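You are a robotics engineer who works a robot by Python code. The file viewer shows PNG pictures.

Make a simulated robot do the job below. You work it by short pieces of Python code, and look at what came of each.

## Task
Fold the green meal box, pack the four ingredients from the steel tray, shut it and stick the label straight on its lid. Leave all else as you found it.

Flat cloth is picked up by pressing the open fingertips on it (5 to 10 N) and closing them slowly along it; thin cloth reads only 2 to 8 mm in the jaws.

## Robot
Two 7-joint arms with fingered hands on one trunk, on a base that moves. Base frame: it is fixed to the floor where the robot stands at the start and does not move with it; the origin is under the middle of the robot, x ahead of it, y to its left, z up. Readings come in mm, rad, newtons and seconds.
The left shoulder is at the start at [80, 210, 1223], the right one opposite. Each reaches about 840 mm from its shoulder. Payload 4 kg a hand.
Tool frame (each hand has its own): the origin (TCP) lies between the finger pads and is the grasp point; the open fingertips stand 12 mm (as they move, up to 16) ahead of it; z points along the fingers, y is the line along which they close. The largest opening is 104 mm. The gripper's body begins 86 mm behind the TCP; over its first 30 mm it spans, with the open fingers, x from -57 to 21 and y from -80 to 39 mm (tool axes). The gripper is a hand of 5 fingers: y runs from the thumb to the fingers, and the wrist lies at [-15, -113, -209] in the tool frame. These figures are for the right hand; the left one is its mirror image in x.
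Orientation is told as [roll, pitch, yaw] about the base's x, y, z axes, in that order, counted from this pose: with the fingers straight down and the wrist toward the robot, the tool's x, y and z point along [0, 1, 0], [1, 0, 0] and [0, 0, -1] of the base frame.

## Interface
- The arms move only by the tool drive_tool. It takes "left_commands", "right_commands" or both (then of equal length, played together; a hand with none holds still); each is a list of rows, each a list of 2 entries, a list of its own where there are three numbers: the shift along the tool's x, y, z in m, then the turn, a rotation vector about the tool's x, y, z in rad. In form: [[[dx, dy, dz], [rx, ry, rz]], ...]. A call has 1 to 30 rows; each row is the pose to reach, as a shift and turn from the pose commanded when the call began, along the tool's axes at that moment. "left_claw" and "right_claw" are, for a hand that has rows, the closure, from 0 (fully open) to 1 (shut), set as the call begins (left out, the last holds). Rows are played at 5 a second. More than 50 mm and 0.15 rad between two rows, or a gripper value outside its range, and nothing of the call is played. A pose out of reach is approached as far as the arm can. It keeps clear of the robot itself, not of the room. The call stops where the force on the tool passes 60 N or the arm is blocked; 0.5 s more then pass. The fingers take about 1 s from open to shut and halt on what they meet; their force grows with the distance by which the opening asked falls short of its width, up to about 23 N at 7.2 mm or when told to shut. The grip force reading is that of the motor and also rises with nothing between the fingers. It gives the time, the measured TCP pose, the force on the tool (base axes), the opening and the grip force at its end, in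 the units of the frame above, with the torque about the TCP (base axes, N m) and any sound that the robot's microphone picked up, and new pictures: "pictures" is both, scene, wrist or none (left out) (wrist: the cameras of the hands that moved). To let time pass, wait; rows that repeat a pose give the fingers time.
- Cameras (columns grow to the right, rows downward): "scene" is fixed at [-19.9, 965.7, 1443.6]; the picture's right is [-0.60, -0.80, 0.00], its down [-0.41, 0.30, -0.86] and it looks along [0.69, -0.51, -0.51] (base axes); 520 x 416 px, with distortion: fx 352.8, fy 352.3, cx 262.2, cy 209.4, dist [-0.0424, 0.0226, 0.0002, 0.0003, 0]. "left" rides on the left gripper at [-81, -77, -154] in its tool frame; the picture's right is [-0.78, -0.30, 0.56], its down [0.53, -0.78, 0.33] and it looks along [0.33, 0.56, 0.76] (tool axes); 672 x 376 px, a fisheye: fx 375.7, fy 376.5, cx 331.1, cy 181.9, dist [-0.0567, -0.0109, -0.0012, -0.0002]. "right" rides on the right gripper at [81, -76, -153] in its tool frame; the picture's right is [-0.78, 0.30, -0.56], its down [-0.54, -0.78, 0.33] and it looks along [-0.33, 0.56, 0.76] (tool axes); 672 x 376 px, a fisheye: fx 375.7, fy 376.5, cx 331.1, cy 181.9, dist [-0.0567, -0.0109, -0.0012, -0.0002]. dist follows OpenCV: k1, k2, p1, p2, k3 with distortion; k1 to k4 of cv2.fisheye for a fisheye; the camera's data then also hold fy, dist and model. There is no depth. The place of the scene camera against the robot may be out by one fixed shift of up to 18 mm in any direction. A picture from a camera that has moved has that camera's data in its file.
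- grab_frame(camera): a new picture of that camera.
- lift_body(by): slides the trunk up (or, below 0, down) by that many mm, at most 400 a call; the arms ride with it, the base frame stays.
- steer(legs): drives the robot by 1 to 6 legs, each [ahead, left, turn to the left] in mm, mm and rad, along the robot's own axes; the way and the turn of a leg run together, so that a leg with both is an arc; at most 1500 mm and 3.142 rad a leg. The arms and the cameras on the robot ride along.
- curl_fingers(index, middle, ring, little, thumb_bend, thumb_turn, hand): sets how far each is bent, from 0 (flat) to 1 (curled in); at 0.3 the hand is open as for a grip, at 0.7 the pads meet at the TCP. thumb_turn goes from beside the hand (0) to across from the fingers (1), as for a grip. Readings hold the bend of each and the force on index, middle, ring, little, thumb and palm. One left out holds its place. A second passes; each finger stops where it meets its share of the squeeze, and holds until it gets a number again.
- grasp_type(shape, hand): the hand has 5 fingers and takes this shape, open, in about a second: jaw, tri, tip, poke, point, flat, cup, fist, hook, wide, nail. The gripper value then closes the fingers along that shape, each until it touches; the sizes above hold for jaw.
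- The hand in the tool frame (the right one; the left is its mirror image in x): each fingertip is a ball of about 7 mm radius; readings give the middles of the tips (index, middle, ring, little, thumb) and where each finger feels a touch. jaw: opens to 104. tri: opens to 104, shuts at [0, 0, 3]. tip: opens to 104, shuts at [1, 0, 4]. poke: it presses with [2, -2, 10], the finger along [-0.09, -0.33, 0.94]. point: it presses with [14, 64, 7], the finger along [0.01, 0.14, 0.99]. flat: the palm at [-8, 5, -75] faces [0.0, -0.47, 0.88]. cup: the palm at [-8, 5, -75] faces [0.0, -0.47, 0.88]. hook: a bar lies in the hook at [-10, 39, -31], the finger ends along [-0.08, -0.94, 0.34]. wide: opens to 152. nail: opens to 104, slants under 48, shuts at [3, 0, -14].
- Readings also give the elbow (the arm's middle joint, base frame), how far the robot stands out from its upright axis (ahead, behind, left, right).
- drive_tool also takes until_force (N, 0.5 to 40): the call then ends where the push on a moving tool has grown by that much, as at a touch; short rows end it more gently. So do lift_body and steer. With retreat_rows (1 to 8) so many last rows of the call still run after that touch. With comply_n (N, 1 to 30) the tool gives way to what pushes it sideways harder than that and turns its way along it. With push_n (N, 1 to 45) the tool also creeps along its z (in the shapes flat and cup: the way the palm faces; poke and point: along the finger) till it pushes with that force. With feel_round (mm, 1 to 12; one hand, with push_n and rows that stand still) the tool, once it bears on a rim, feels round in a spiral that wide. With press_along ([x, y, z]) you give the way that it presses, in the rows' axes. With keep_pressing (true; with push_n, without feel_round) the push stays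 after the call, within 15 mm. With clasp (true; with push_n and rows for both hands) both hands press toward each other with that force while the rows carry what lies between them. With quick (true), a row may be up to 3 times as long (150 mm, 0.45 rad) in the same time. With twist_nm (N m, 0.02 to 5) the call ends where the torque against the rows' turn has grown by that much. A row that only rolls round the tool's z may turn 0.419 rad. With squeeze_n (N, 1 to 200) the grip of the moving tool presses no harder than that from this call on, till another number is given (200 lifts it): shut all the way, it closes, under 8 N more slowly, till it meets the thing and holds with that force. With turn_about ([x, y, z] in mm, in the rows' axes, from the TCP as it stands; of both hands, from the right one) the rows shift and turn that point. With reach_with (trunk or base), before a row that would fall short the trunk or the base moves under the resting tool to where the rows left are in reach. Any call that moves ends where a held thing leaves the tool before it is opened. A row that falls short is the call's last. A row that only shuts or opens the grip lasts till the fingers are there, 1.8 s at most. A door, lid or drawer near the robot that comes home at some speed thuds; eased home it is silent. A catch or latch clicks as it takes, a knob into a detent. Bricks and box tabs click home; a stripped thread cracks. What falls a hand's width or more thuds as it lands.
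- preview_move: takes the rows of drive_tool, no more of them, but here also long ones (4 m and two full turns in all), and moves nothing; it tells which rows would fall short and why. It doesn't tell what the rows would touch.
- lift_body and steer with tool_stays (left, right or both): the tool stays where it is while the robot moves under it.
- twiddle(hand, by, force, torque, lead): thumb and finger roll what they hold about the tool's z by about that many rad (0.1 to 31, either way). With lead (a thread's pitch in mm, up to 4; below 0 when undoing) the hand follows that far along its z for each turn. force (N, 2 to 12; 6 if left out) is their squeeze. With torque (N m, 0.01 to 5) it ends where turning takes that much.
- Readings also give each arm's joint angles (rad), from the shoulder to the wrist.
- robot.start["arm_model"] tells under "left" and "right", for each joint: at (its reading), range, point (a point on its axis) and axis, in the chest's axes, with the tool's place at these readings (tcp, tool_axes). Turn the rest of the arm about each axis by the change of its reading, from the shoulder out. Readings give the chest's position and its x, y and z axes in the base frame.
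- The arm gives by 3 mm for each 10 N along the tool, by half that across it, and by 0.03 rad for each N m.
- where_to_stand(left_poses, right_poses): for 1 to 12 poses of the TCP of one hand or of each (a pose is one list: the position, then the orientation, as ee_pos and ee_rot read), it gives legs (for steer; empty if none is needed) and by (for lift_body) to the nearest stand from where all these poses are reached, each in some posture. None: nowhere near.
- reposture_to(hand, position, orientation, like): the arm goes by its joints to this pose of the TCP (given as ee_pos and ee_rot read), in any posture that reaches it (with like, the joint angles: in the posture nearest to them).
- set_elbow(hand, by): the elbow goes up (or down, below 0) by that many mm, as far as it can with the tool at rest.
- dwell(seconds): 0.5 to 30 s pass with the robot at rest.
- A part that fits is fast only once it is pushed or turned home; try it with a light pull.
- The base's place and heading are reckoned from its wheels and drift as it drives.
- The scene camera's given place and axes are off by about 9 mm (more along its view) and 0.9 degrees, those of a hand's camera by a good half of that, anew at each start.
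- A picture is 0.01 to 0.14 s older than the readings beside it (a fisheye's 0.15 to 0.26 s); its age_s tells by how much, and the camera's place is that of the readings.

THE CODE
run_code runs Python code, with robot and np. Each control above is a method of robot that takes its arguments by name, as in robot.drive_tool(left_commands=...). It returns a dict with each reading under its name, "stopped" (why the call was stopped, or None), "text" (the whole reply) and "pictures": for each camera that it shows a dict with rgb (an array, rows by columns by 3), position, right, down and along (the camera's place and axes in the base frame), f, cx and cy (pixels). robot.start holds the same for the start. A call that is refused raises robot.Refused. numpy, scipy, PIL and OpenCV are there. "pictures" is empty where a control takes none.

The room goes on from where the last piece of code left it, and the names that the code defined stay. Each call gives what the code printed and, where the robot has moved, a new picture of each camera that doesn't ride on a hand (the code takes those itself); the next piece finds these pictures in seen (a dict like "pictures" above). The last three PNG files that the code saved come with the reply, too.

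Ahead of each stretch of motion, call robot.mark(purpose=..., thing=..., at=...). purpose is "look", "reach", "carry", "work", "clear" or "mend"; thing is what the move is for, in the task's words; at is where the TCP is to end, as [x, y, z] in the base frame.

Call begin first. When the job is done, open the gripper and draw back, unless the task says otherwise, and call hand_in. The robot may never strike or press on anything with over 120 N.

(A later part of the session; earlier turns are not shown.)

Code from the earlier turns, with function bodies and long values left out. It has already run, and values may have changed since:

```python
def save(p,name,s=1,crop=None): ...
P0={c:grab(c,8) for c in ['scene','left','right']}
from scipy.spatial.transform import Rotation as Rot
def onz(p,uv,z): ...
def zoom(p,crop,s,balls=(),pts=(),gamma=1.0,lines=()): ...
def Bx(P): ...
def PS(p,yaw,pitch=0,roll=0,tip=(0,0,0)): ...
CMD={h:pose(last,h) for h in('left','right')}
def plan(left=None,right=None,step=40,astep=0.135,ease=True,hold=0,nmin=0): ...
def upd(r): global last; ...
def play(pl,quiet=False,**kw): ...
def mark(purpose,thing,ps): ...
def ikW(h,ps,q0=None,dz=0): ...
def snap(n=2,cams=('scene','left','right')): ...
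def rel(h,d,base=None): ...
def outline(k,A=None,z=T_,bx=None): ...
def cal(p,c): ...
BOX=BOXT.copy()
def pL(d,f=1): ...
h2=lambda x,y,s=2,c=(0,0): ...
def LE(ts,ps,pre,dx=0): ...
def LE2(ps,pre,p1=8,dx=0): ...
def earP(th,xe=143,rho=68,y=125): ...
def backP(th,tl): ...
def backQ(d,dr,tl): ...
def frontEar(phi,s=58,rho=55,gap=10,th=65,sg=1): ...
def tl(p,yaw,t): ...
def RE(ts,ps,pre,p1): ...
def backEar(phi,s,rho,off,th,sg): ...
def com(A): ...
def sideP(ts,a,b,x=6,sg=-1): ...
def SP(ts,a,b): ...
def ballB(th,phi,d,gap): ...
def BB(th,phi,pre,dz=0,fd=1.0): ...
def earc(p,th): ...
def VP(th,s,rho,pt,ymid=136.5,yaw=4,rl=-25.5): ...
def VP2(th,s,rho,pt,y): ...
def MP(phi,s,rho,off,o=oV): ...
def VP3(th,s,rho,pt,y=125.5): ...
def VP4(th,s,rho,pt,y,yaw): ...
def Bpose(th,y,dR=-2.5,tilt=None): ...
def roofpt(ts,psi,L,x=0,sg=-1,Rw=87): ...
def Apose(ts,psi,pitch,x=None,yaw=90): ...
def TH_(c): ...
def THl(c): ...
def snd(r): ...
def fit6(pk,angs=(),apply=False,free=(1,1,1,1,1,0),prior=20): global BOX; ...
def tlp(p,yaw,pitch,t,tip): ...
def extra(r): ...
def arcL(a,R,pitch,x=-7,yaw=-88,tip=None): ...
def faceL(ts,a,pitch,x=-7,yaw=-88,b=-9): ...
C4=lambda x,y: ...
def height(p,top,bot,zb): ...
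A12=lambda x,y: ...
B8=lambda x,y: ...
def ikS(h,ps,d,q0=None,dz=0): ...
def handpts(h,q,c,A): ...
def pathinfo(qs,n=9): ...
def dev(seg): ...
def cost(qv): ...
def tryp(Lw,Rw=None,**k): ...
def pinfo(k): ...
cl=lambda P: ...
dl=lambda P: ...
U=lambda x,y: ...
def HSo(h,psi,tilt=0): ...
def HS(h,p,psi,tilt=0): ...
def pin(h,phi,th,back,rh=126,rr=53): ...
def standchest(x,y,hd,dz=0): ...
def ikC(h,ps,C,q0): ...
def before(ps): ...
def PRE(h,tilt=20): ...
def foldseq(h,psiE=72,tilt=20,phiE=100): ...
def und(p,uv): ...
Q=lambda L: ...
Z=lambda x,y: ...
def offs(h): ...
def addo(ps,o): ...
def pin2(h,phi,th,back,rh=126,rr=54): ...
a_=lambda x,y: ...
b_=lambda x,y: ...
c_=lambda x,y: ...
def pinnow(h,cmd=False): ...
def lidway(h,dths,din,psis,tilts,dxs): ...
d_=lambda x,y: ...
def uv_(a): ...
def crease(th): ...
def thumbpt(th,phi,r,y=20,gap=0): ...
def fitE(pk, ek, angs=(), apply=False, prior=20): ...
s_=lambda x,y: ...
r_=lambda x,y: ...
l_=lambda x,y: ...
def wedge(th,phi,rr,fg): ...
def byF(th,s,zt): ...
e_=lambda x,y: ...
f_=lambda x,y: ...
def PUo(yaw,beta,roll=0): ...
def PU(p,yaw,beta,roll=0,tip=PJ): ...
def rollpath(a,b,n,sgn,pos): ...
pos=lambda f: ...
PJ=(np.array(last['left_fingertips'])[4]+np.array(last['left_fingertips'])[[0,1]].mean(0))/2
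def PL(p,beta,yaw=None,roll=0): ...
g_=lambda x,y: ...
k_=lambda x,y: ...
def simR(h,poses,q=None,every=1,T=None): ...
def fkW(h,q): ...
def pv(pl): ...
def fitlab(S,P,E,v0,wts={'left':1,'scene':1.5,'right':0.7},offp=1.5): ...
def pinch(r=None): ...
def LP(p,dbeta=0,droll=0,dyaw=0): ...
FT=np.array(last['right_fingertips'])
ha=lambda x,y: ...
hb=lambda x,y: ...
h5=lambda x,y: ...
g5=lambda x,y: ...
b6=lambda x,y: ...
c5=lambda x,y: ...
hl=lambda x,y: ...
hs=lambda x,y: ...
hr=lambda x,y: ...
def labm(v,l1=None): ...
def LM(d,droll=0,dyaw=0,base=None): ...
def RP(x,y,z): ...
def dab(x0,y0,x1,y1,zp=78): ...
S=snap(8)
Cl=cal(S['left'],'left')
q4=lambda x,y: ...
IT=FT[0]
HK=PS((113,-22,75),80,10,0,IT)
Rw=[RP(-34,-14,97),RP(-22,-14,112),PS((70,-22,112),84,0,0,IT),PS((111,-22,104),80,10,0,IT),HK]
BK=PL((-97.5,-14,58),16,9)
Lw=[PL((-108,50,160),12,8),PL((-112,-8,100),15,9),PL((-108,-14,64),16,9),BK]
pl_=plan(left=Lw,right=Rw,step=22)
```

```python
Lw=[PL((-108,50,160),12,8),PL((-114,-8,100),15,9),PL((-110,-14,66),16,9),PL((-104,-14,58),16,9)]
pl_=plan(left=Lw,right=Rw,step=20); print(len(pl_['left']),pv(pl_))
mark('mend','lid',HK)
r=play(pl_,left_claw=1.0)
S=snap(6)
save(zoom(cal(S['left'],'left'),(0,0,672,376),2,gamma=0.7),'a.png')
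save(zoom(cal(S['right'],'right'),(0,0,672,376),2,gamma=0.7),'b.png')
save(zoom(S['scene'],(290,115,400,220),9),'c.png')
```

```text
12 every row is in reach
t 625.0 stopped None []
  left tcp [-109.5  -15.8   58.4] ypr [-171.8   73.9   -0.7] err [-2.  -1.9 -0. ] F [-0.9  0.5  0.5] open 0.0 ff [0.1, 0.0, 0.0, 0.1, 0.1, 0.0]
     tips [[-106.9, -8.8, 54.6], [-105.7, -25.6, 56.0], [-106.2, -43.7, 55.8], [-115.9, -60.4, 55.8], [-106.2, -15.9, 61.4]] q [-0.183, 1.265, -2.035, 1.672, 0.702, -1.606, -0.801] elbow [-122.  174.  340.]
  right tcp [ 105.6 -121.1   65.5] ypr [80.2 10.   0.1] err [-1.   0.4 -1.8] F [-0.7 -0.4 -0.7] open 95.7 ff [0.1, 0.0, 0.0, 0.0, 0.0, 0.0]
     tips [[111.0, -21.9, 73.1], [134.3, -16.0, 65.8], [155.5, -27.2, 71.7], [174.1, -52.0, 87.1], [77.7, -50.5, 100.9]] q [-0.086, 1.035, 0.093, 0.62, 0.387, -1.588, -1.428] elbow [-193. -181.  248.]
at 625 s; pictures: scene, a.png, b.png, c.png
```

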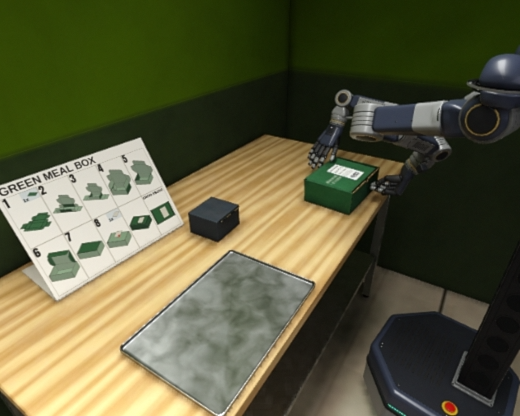

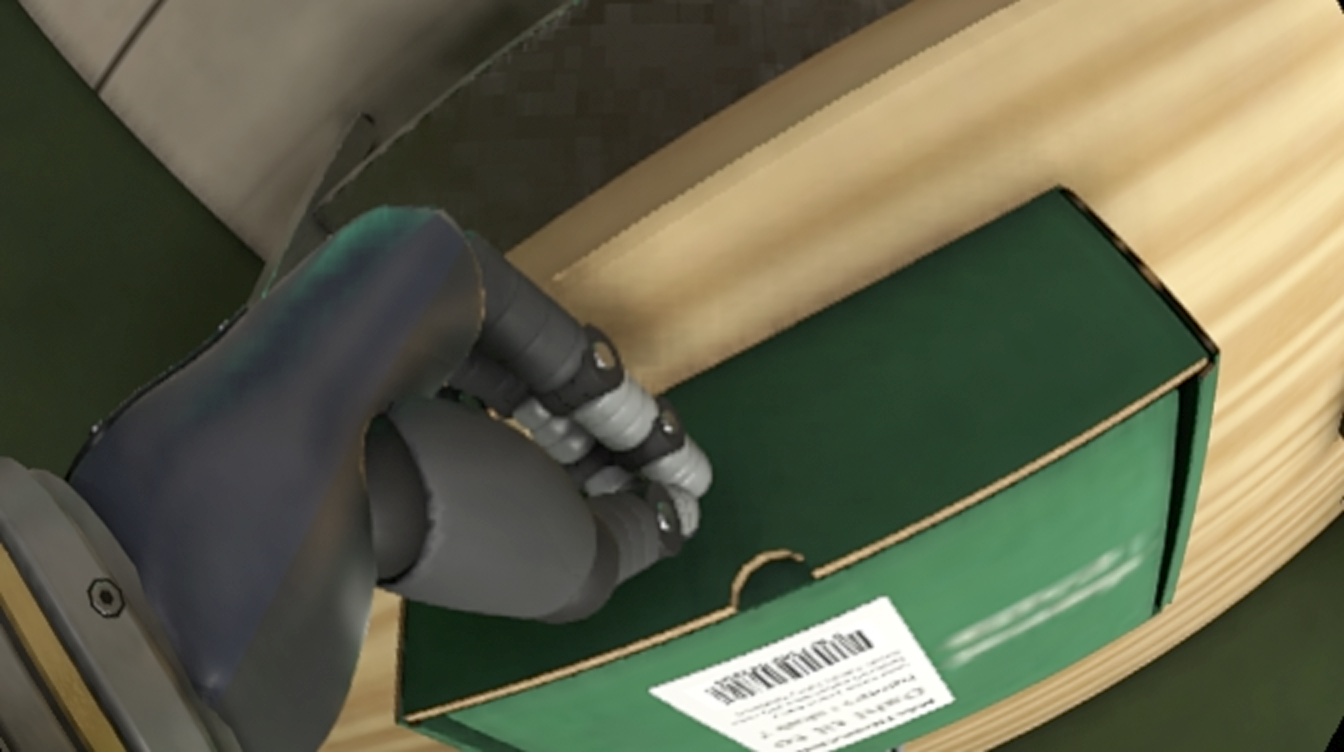

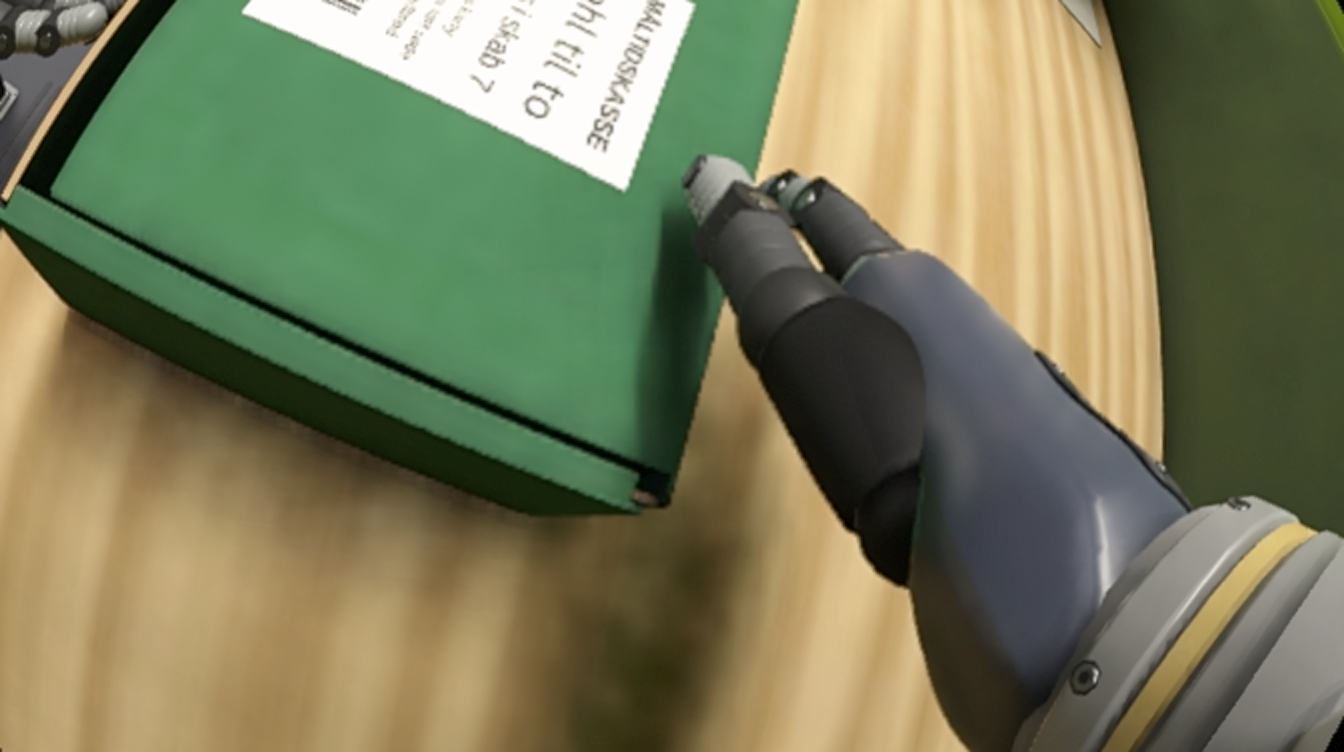

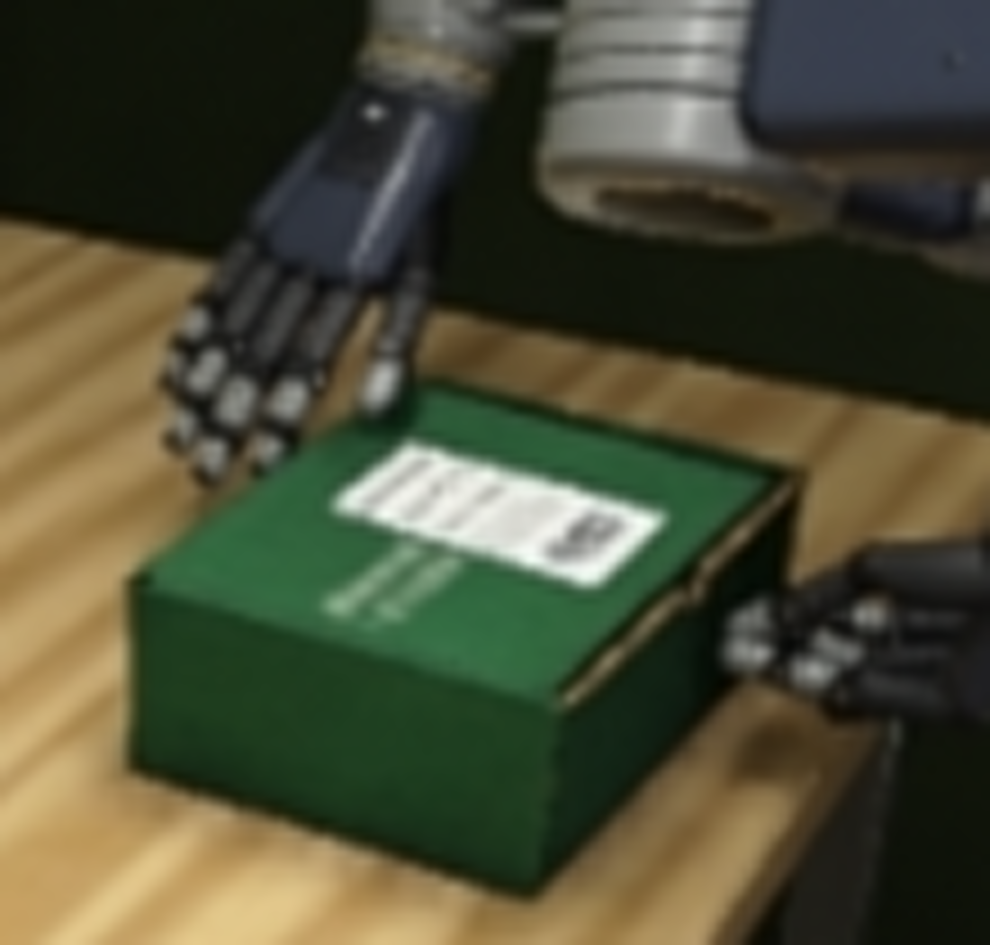

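```python
dR=[2,4,6,8,10,12,14,16,18,20,22,24,26,28]
dL=[3,6,8.5,10]; dL+=[10]*(len(dR)-4)
Rs=[rel('right',(-d,0,0)) for d in dR]; Ls=[rel('left',(d,0,0)) for d in dL]
mark('mend','lid',Rs[9])
r=play({'left':Ls,'right':Rs},until_force=12)
print([l for l in r['text'].split('\n') if 'sound' in l])
S=snap(6)
save(zoom(cal(S['left'],'left'),(0,0,672,376),2,gamma=0.7),'a.png')
save(zoom(cal(S['right'],'right'),(0,0,672,376),2,gamma=0.7),'b.png')
save(zoom(S['scene'],(290,115,400,220),9),'c.png')
```

```text
t 628.3 stopped None []
  left tcp [-100.   -12.8   58.3] ypr [-172.4   73.7   -1. ] err [-2.5  1.1 -0.1] F [-7.9  0.8  0.8] open 0.0 ff [0.0, 10.9, 0.1, 0.0, 0.0, 0.0]
     tips [[-98.6, -6.3, 53.9], [-95.8, -23.8, 55.5], [-96.9, -40.7, 55.7], [-106.7, -57.4, 55.7], [-96.8, -12.9, 61.3]] q [-0.168, 1.271, -2.037, 1.663, 0.702, -1.583, -0.824] elbow [-121.  182.  339.]
   touches left [(1, [-90.2, -23.4, 57.5], 'off', [5.6, 0.3, 2.0])]
  right tcp [  82.  -121.7   67.7] ypr [78.4  9.8 -0. ] err [ 3.5 -0.2  0.4] F [ 9.7 -0.5  0.9] open 95.7 ff [9.5, 0.0, 0.0, 0.0, 0.0, 0.1]
     tips [[92.1, -23.0, 76.1], [114.0, -17.6, 68.5], [134.8, -29.4, 74.3], [152.6, -54.8, 89.7], [56.3, -50.4, 103.3]] q [-0.096, 0.922, 0.099, 0.833, 0.391, -1.663, -1.367] elbow [-216. -178.  224.]
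   touches right [(0, [88.0, -28.9, 84.7], 'off', [-4.1, -5.8, 8.5])]
[]
at 628 s; pictures: scene, a.png, b.png, c.png
```

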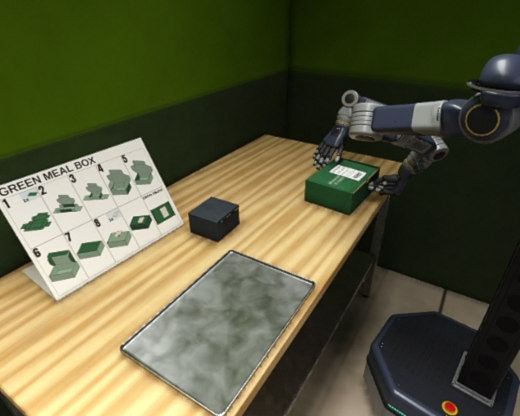

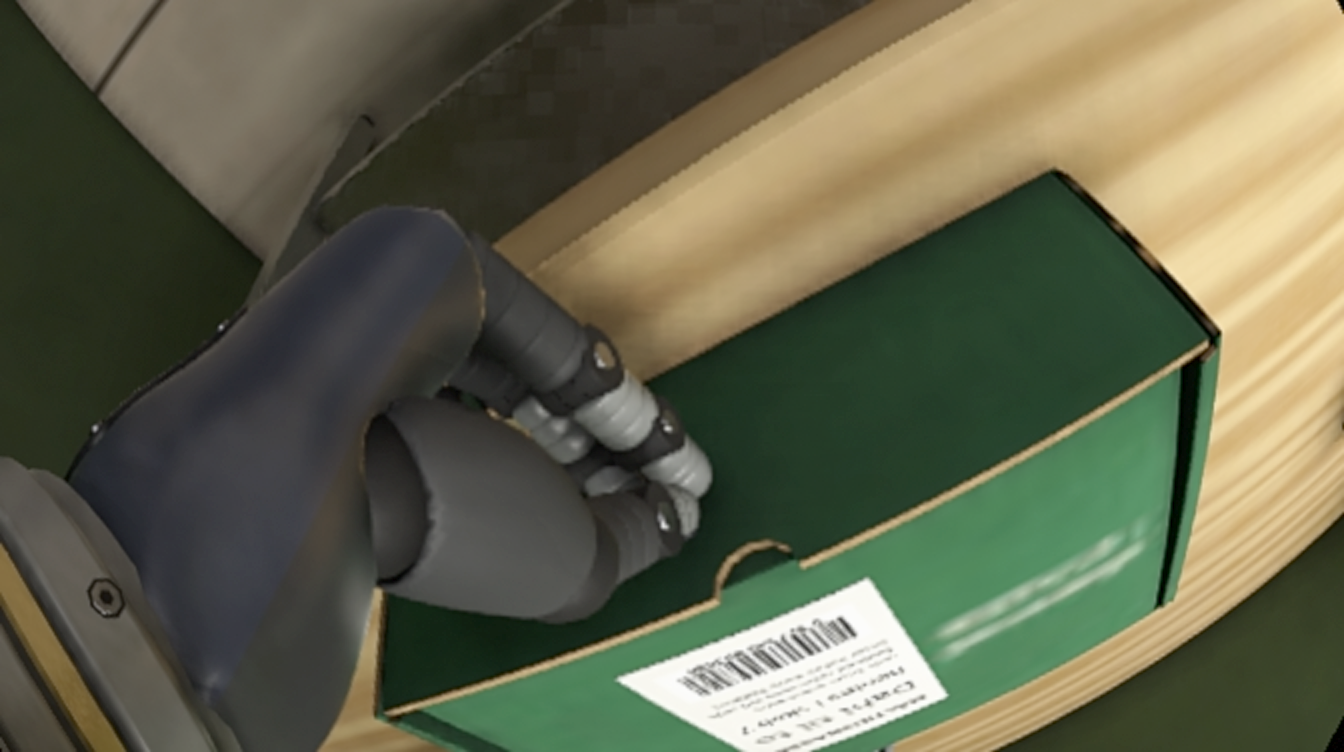

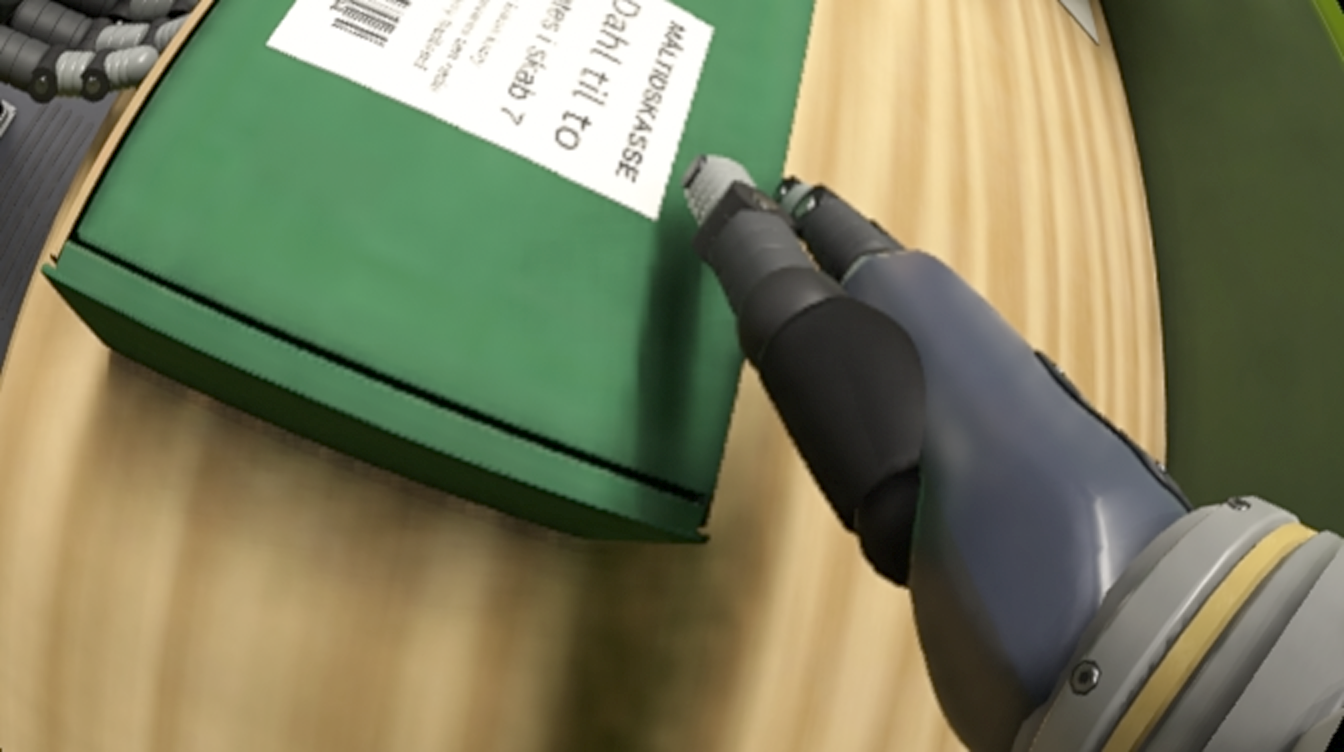

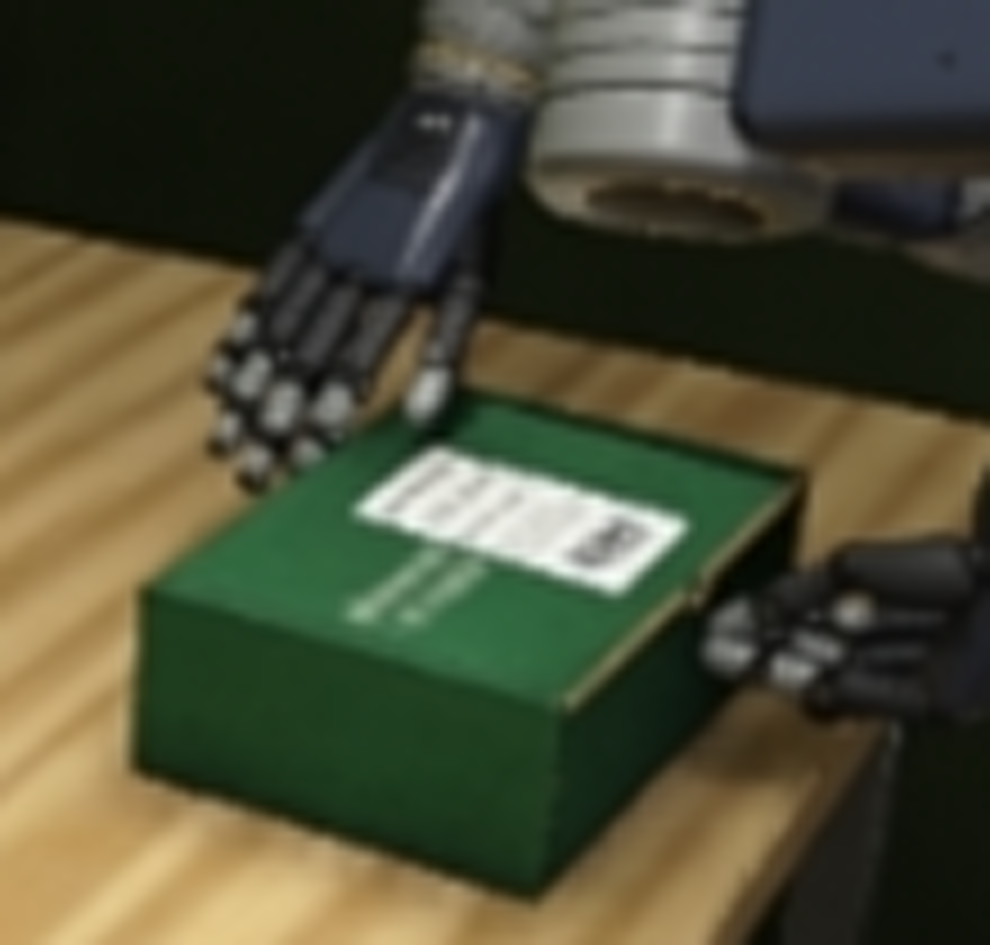

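```python
pcl=Bx(CMD['left'][0]+CMD['left'][1]@np.array(PJ)); print(pcl)
Rw=[rel('right',(14,0,0)),rel('right',(22,0,12)),rel('right',(22,-10,45)),PS((85,-85,185),78,6,0,IT)]
Lw=[rel('left',(-10,0,0)),rel('left',(-22,0,8)),PL((-130,0,100),14,9),PL((-135,40,170),10,8)]
p1=plan(left=Lw[:1],right=Rw[:1],step=5,ease=False)
sv=dict(CMD); CMD['left']=Lw[0]; CMD['right']=Rw[0]
p2=plan(left=Lw[1:],right=Rw[1:],step=24); CMD.update(sv)
pl_={h:p1[h]+p2[h] for h in p1}
print(len(pl_['left']),pv(pl_))
mark('clear','green meal box',Rw[-1])
r=play(pl_)
S=snap(8)
save(zoom(cal(S['left'],'left'),(0,0,672,376),2,gamma=0.7),'a.png')
save(zoom(cal(S['right'],'right'),(0,0,672,376),2,gamma=0.7),'b.png')
save(zoom(S['scene'],(290,115,400,220),9),'c.png')
```

```text
[-94. -14.  58.]
10 every row is in reach
t 630.8 stopped None []
  left tcp [-139.4   40.1  169.8] ypr [-172.1   79.9   -0.3] err [-0.9 -0.1 -0.2] F [ 0.7 -0.1  1.4] open 0.0 ff [0.0, 0.0, 0.1, 0.0, 0.0, 0.1]
     tips [[-137.5, 46.6, 165.6], [-134.9, 29.1, 167.4], [-136.2, 12.1, 167.2], [-146.0, -4.4, 166.0], [-136.5, 39.9, 173.2]] q [-0.15, 1.531, -2.0, 2.077, 0.881, -1.838, -0.616] elbow [-110.  182.  418.]
  right tcp [  74.8 -184.   171.2] ypr [78.1  5.8 -0.1] err [-0.4 -0.5  0.8] F [-0.1  0.4 -0.6] open 95.7 ff [0.0, 0.1, 0.0, 0.0, 0.1, 0.0]
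     tips [[83.2, -85.9, 185.1], [107.2, -80.3, 179.5], [127.9, -92.7, 184.8], [145.3, -119.1, 198.7], [48.9, -115.1, 211.1]] q [0.017, 1.052, 0.175, 0.939, 0.421, -1.939, -1.391] elbow [-189. -206.  254.]
at 631 s; pictures: scene, a.png, b.png, c.png
```

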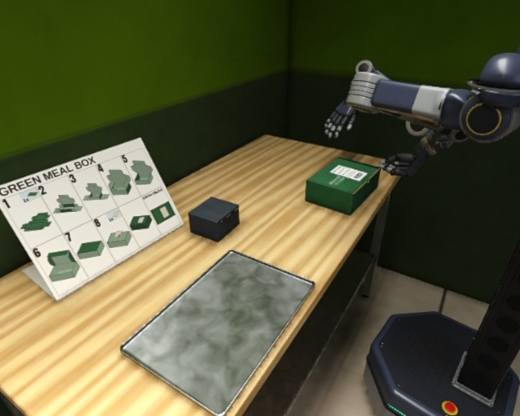

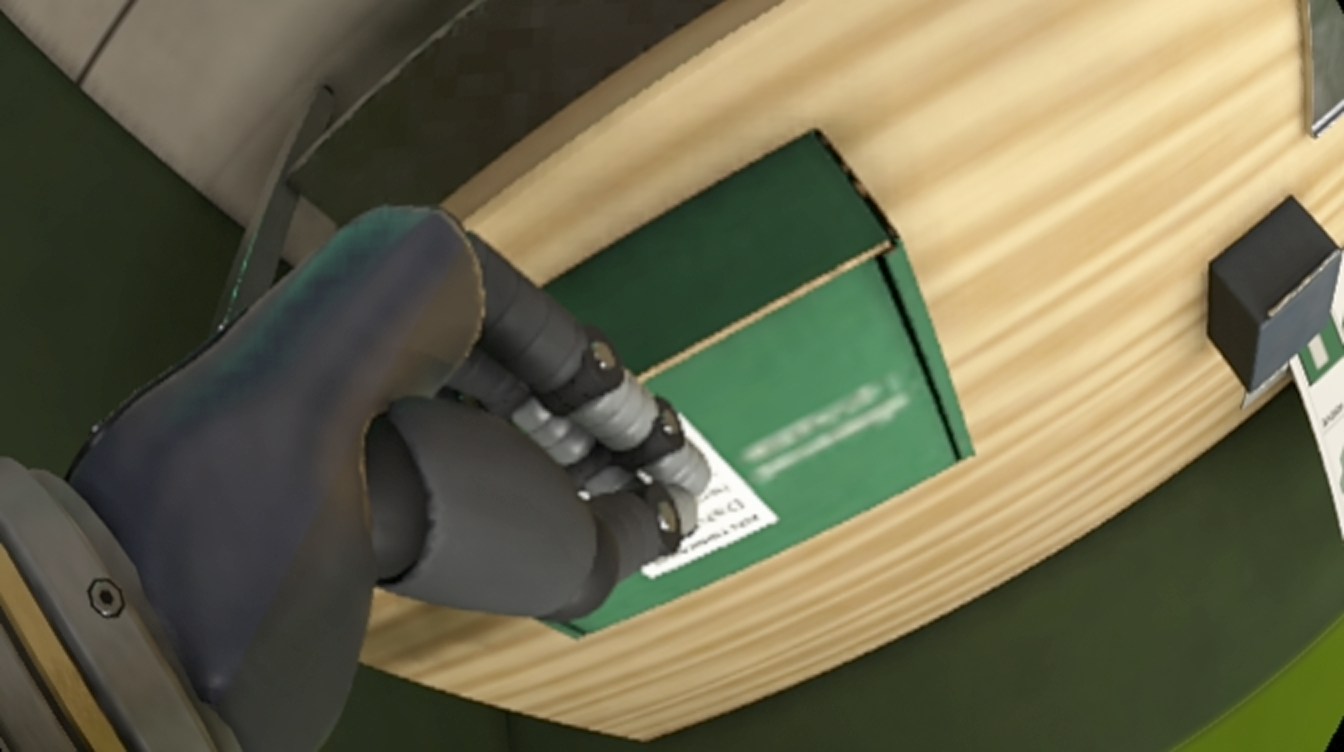

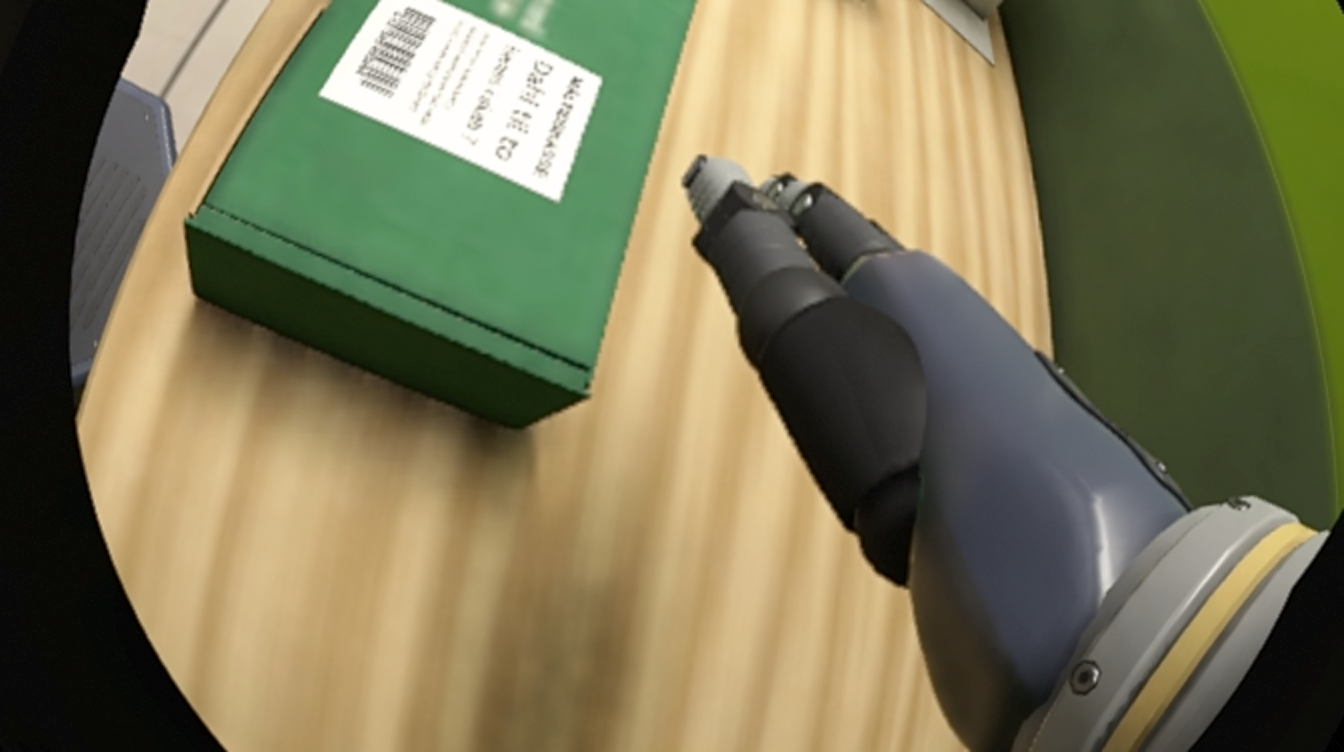

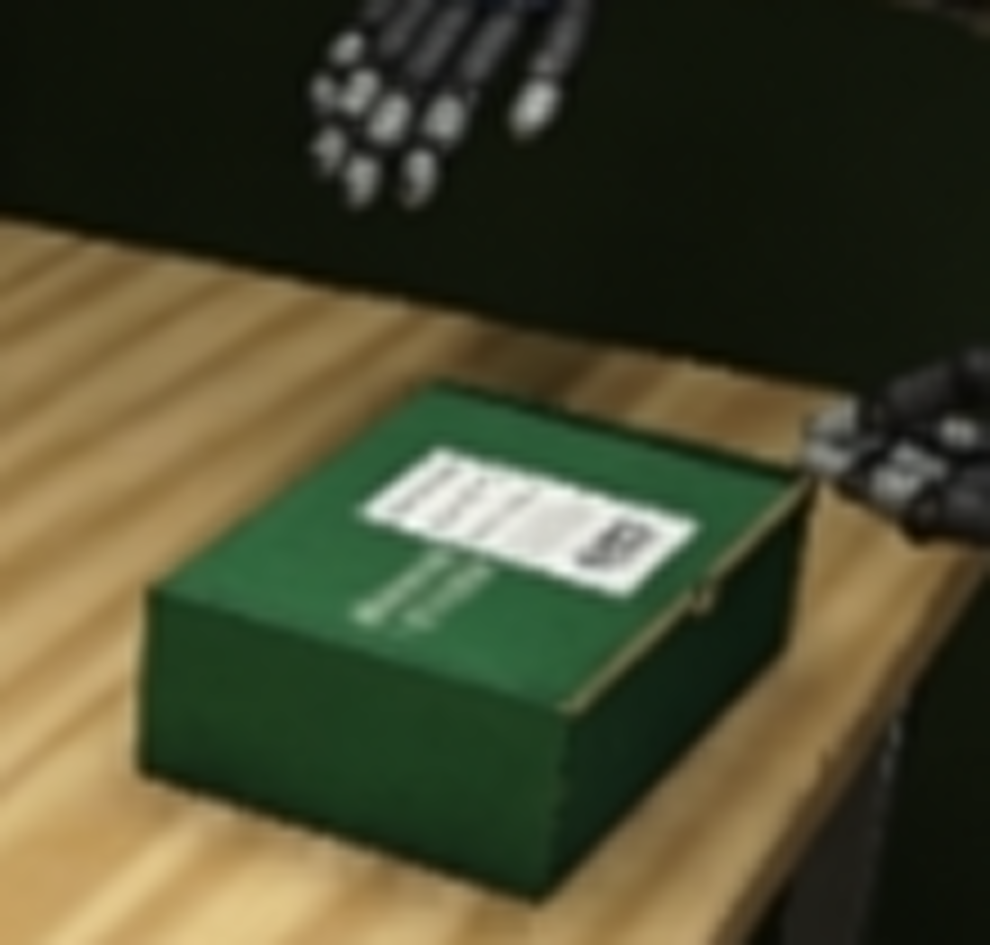

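```python
Cr=cal(S['right'],'right'); Cl=cal(S['left'],'left')
g=lambda x,y,z=84.5,C=Cr:Bx(onz(C,h2(x,y,2),BOX[2]+z))[:2]
nr,fr,fl=g(317,96),g(558,203),g(603,76)
sf,sb=g(186,220),g(591,394); b0,b1=g(595,368),g(697,2); f0,f1=g(196,212),g(305,35)
ang=lambda a,b:round(float(np.degrees(np.arctan2(*(b-a)[::-1]))),1)
print('label nr,fr,fl',nr.round(1),fr.round(1),fl.round(1),'len',np.linalg.norm(fr-nr).round(1),'wid',np.linalg.norm(fl-fr).round(1))
print('side',sf.round(1),sb.round(1),'back',b0.round(1),b1.round(1),'front',f0.round(1),f1.round(1))
print('angles: label long',ang(nr,fr),'side wall',ang(sf,sb),'| label far',ang(fr,fl),'back',ang(b0,b1),'front',ang(f0,f1))
save(zoom(S['right'],(80,0,360,220),5,gamma=0.8),'a.png')
save(zoom(S['left'],(300,50,500,250),6,gamma=0.7),'b.png')
```

```text
label nr,fr,fl [-68.8 -58.3] [ 44.9 -57. ] [45.4 21.5] len 113.7 wid 78.5
side [ -92.8 -129.5] [  80.9 -130.8] back [  79.9 -119.9] [ 82.6 113.4] front [ -90.6 -125. ] [-89.1 -32.1]
angles: label long 0.7 side wall -0.4 | label far 89.6 back 89.3 front 89.1
at 631 s; pictures: a.png, b.png
```

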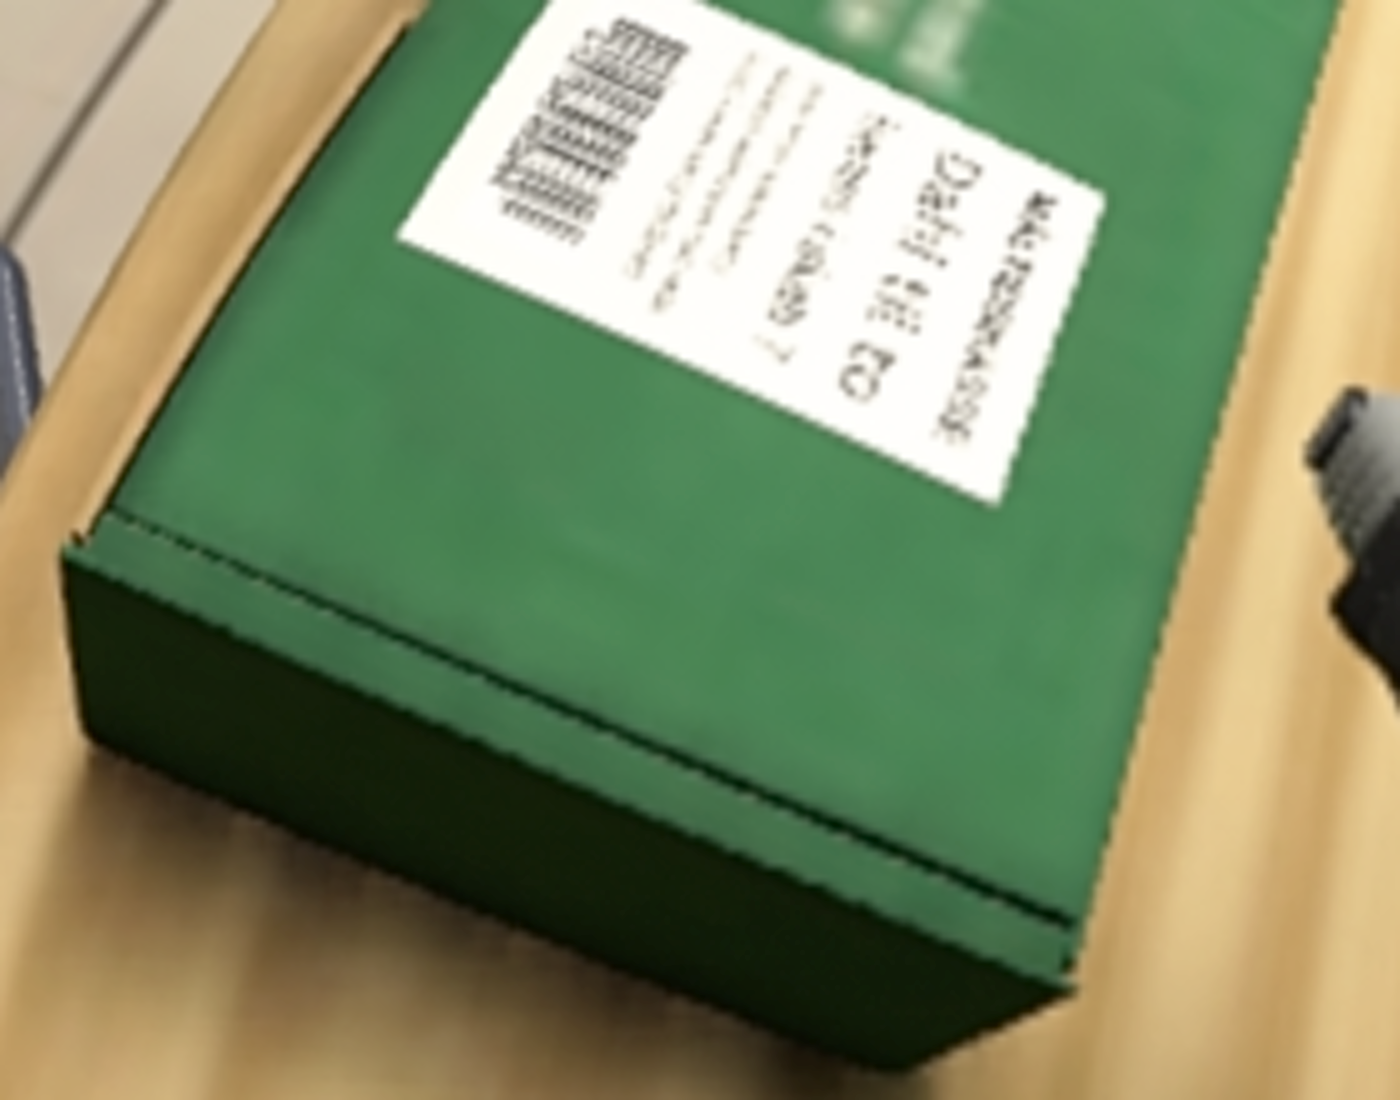

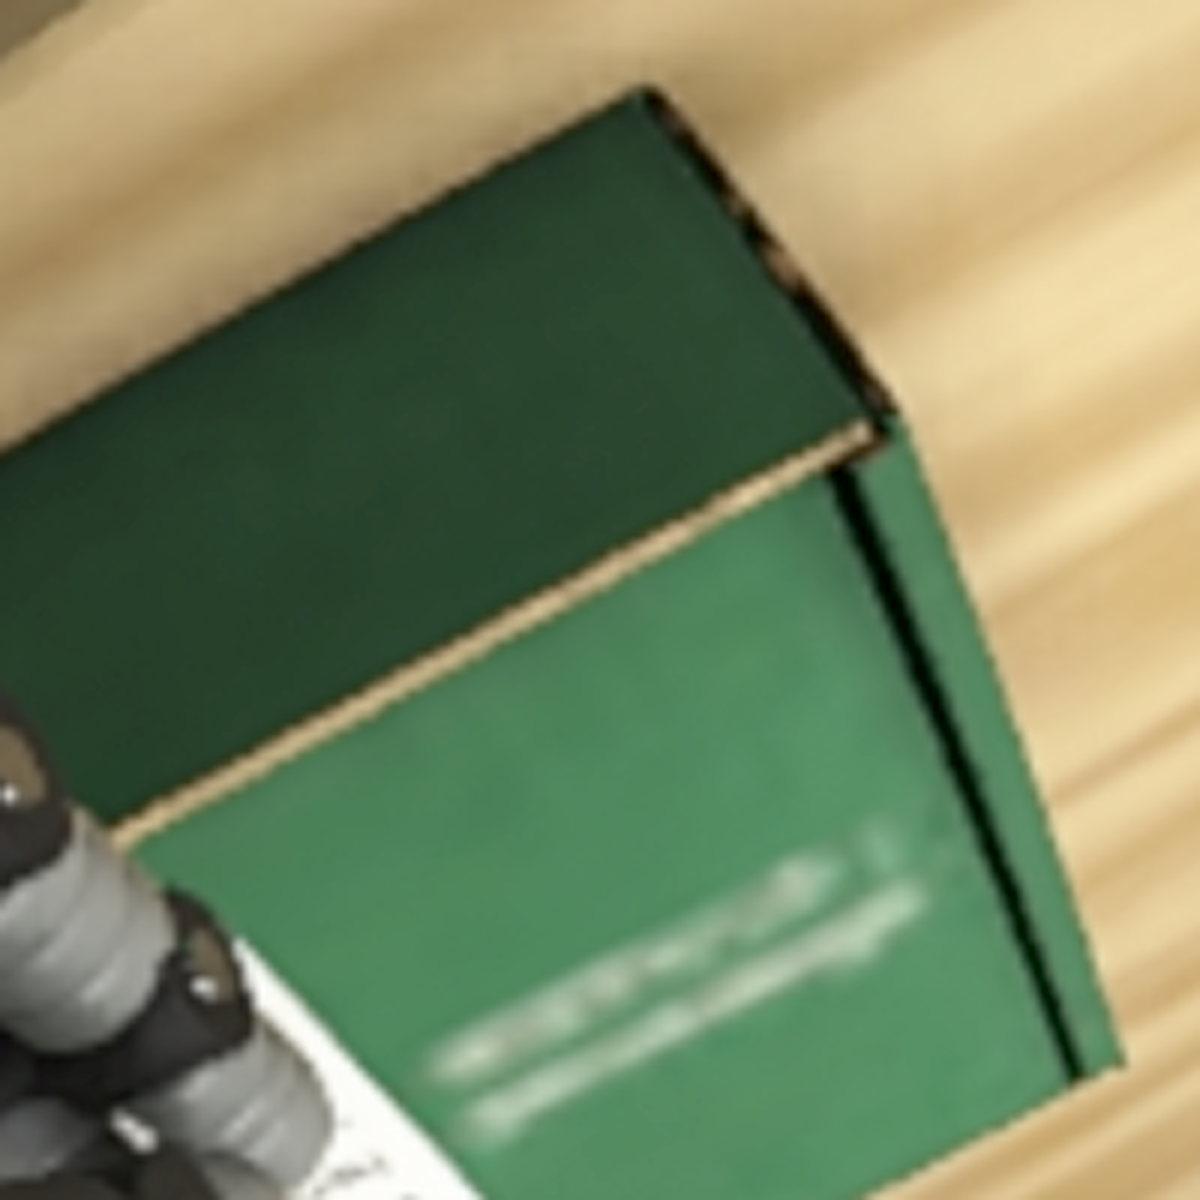

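```python
Lw=[PL((-135,200,235),10,14)]
Rw=[PS((-50,-190,225),55,4,0,IT)]
pl_=plan(left=Lw,right=Rw,step=32); t=pv(pl_); print(len(pl_['left']),t)
if 'every row' in t:
    mark('clear','green meal box',Rw[-1])
    r=play(pl_,left_claw=0.0)
    r=upd(robot.dwell(seconds=2))
    S=snap(8)
    a=P0['scene']['rgb']; b=S['scene']['rgb']
    D=np.clip(128+(b.astype(float)-a)*1.5,0,255).astype(np.uint8)
    save(np.hstack([a,b,D])[100:],'a.png',1.2)
    save(zoom(S['scene'],(290,115,400,220),9),'b.png')
    save(np.vstack([S['left']['rgb'],S['right']['rgb']]),'c.png',1.6)
```

```text
Traceback (most recent call last):
  File "code12", line 32, in plan
    n=max([len(pathn(w,step,astep,ease=ease)) for w in ws.values()]+[nmin])
               ~~~~~^^^^^^^^^^^^^^^^^^^^^^^^
  File "code12", line 19, in pathn
    Pp,Rs=dense(way)
          ~~~~~^^^^^
  File "code12", line 13, in dense
    way=[way[0]]+[w for a,w in zip(way,way[1:]) if np.linalg.norm(w[0]-a[0])+100*ang(a[1],w[1])>0.02]
                                                                                 ~~~^^^^^^^^^^^
  File "code329", line 6, in <lambda>
    ang=lambda a,b:round(float(np.degrees(np.arctan2(*(b-a)[::-1]))),1)
                         ~~~~~^^^^^^^^^^^^^^^^^^^^^^^^^^^^^^^^^^^^^^
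TypeError: only length-1 arrays can be converted to Python scalars
at 631 s; pictures: none, as the robot has not moved
```

```python
ang=lambda A,B: Rot.from_matrix(A.T@B).magnitude()
pl_=plan(left=Lw,right=Rw,step=32); t=pv(pl_); print(len(pl_['left']),t)
if 'every row' in t:
    mark('clear','green meal box',Rw[-1])
    r=play(pl_,left_claw=0.0)
    r=upd(robot.dwell(seconds=2))
    S=snap(8)
    a=P0['scene']['rgb']; b=S['scene']['rgb']
    D=np.clip(128+(b.astype(float)-a)*1.5,0,255).astype(np.uint8)
    save(np.hstack([a,b,D])[100:],'a.png',1.2)
    save(zoom(S['scene'],(290,115,400,220),9),'b.png')
    save(np.vstack([S['left']['rgb'],S['right']['rgb']]),'c.png',1.6)
```

```text
8 left hand would fall short: row 7, 8 (row 7: the arm would meet the robot's body; short by 3.0 mm and 0.0 rad; the last pose is in reach with the trunk moved by 50.0 mm; with reach_with the robot looks for a place from which the rows are in reach)
at 631 s; pictures: scene
```

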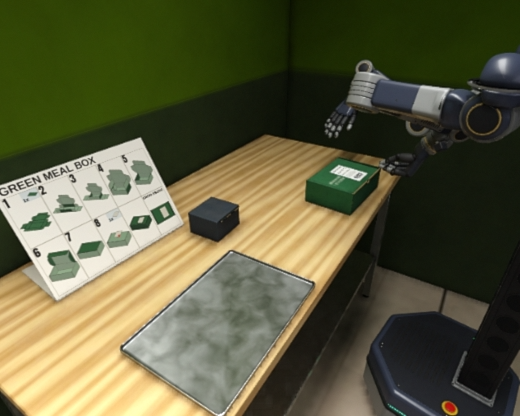

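```python
for Lw in ([PL((-125,215,205),10,12)],[PL((-110,220,205),10,10)],[PL((-135,140,195),10,8)]):
    pl_=plan(left=Lw,right=Rw,step=32); t=pv(pl_); print(len(pl_['left']),t[:120])
    if 'every row' in t: break
if 'every row' in t:
    mark('clear','green meal box',Rw[-1])
    r=play(pl_,left_claw=0.0)
    r=upd(robot.dwell(seconds=2))
    S=snap(8)
    a=P0['scene']['rgb']; b=S['scene']['rgb']
    D=np.clip(128+(b.astype(float)-a)*1.5,0,255).astype(np.uint8)
    save(np.hstack([a,b,D])[100:],'a.png',1.2)
    save(zoom(S['scene'],(290,115,400,220),9),'b.png')
    save(np.vstack([S['left']['rgb'],S['right']['rgb']]),'c.png',1.6)
```

```text
8 left hand would fall short: row 8 (row 8: the arm would meet the robot's body; short by 13.0 mm and 0.0 rad; the last po
8 left hand would fall short: row 8 (row 8: the arm would meet the robot's body; short by 8.0 mm and 0.0 rad; the last pos
8 every row is in reach
t 632.9 stopped None []
  left tcp [-139.3  138.7  193.5] ypr [-172.4   79.9   -0.5] err [-0.7 -1.6 -1.5] F [-0.8 -0.4  0.1] open 98.2 ff [0.0, 0.0, 0.1, 0.1, 0.1, 0.0]
     tips [[-145.7, 143.6, 137.7], [-144.9, 126.8, 135.2], [-145.6, 109.7, 135.2], [-161.9, 91.4, 141.1], [-127.1, 140.3, 251.2]] q [0.134, 1.709, -2.126, 2.409, 0.831, -1.744, -0.538] elbow [-111.  270.  471.]
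  right tcp [ -99.3 -277.3  205.8] ypr [55.1  4.  -0.1] err [-2.1 -0.9 -1.2] F [-0.  -0.4 -0.8] open 95.7 ff [0.1, 0.1, 0.1, 0.1, 0.1, 0.0]
     tips [[-53.5, -190.7, 222.8], [-29.1, -194.8, 217.5], [-15.0, -214.4, 222.6], [-9.6, -245.9, 235.8], [-97.0, -204.8, 247.7]] q [0.904, 0.777, -0.569, 1.785, 1.14, -2.014, -0.733] elbow [-338. -354.  194.]
at 635 s; pictures: scene, a.png, b.png, c.png
```

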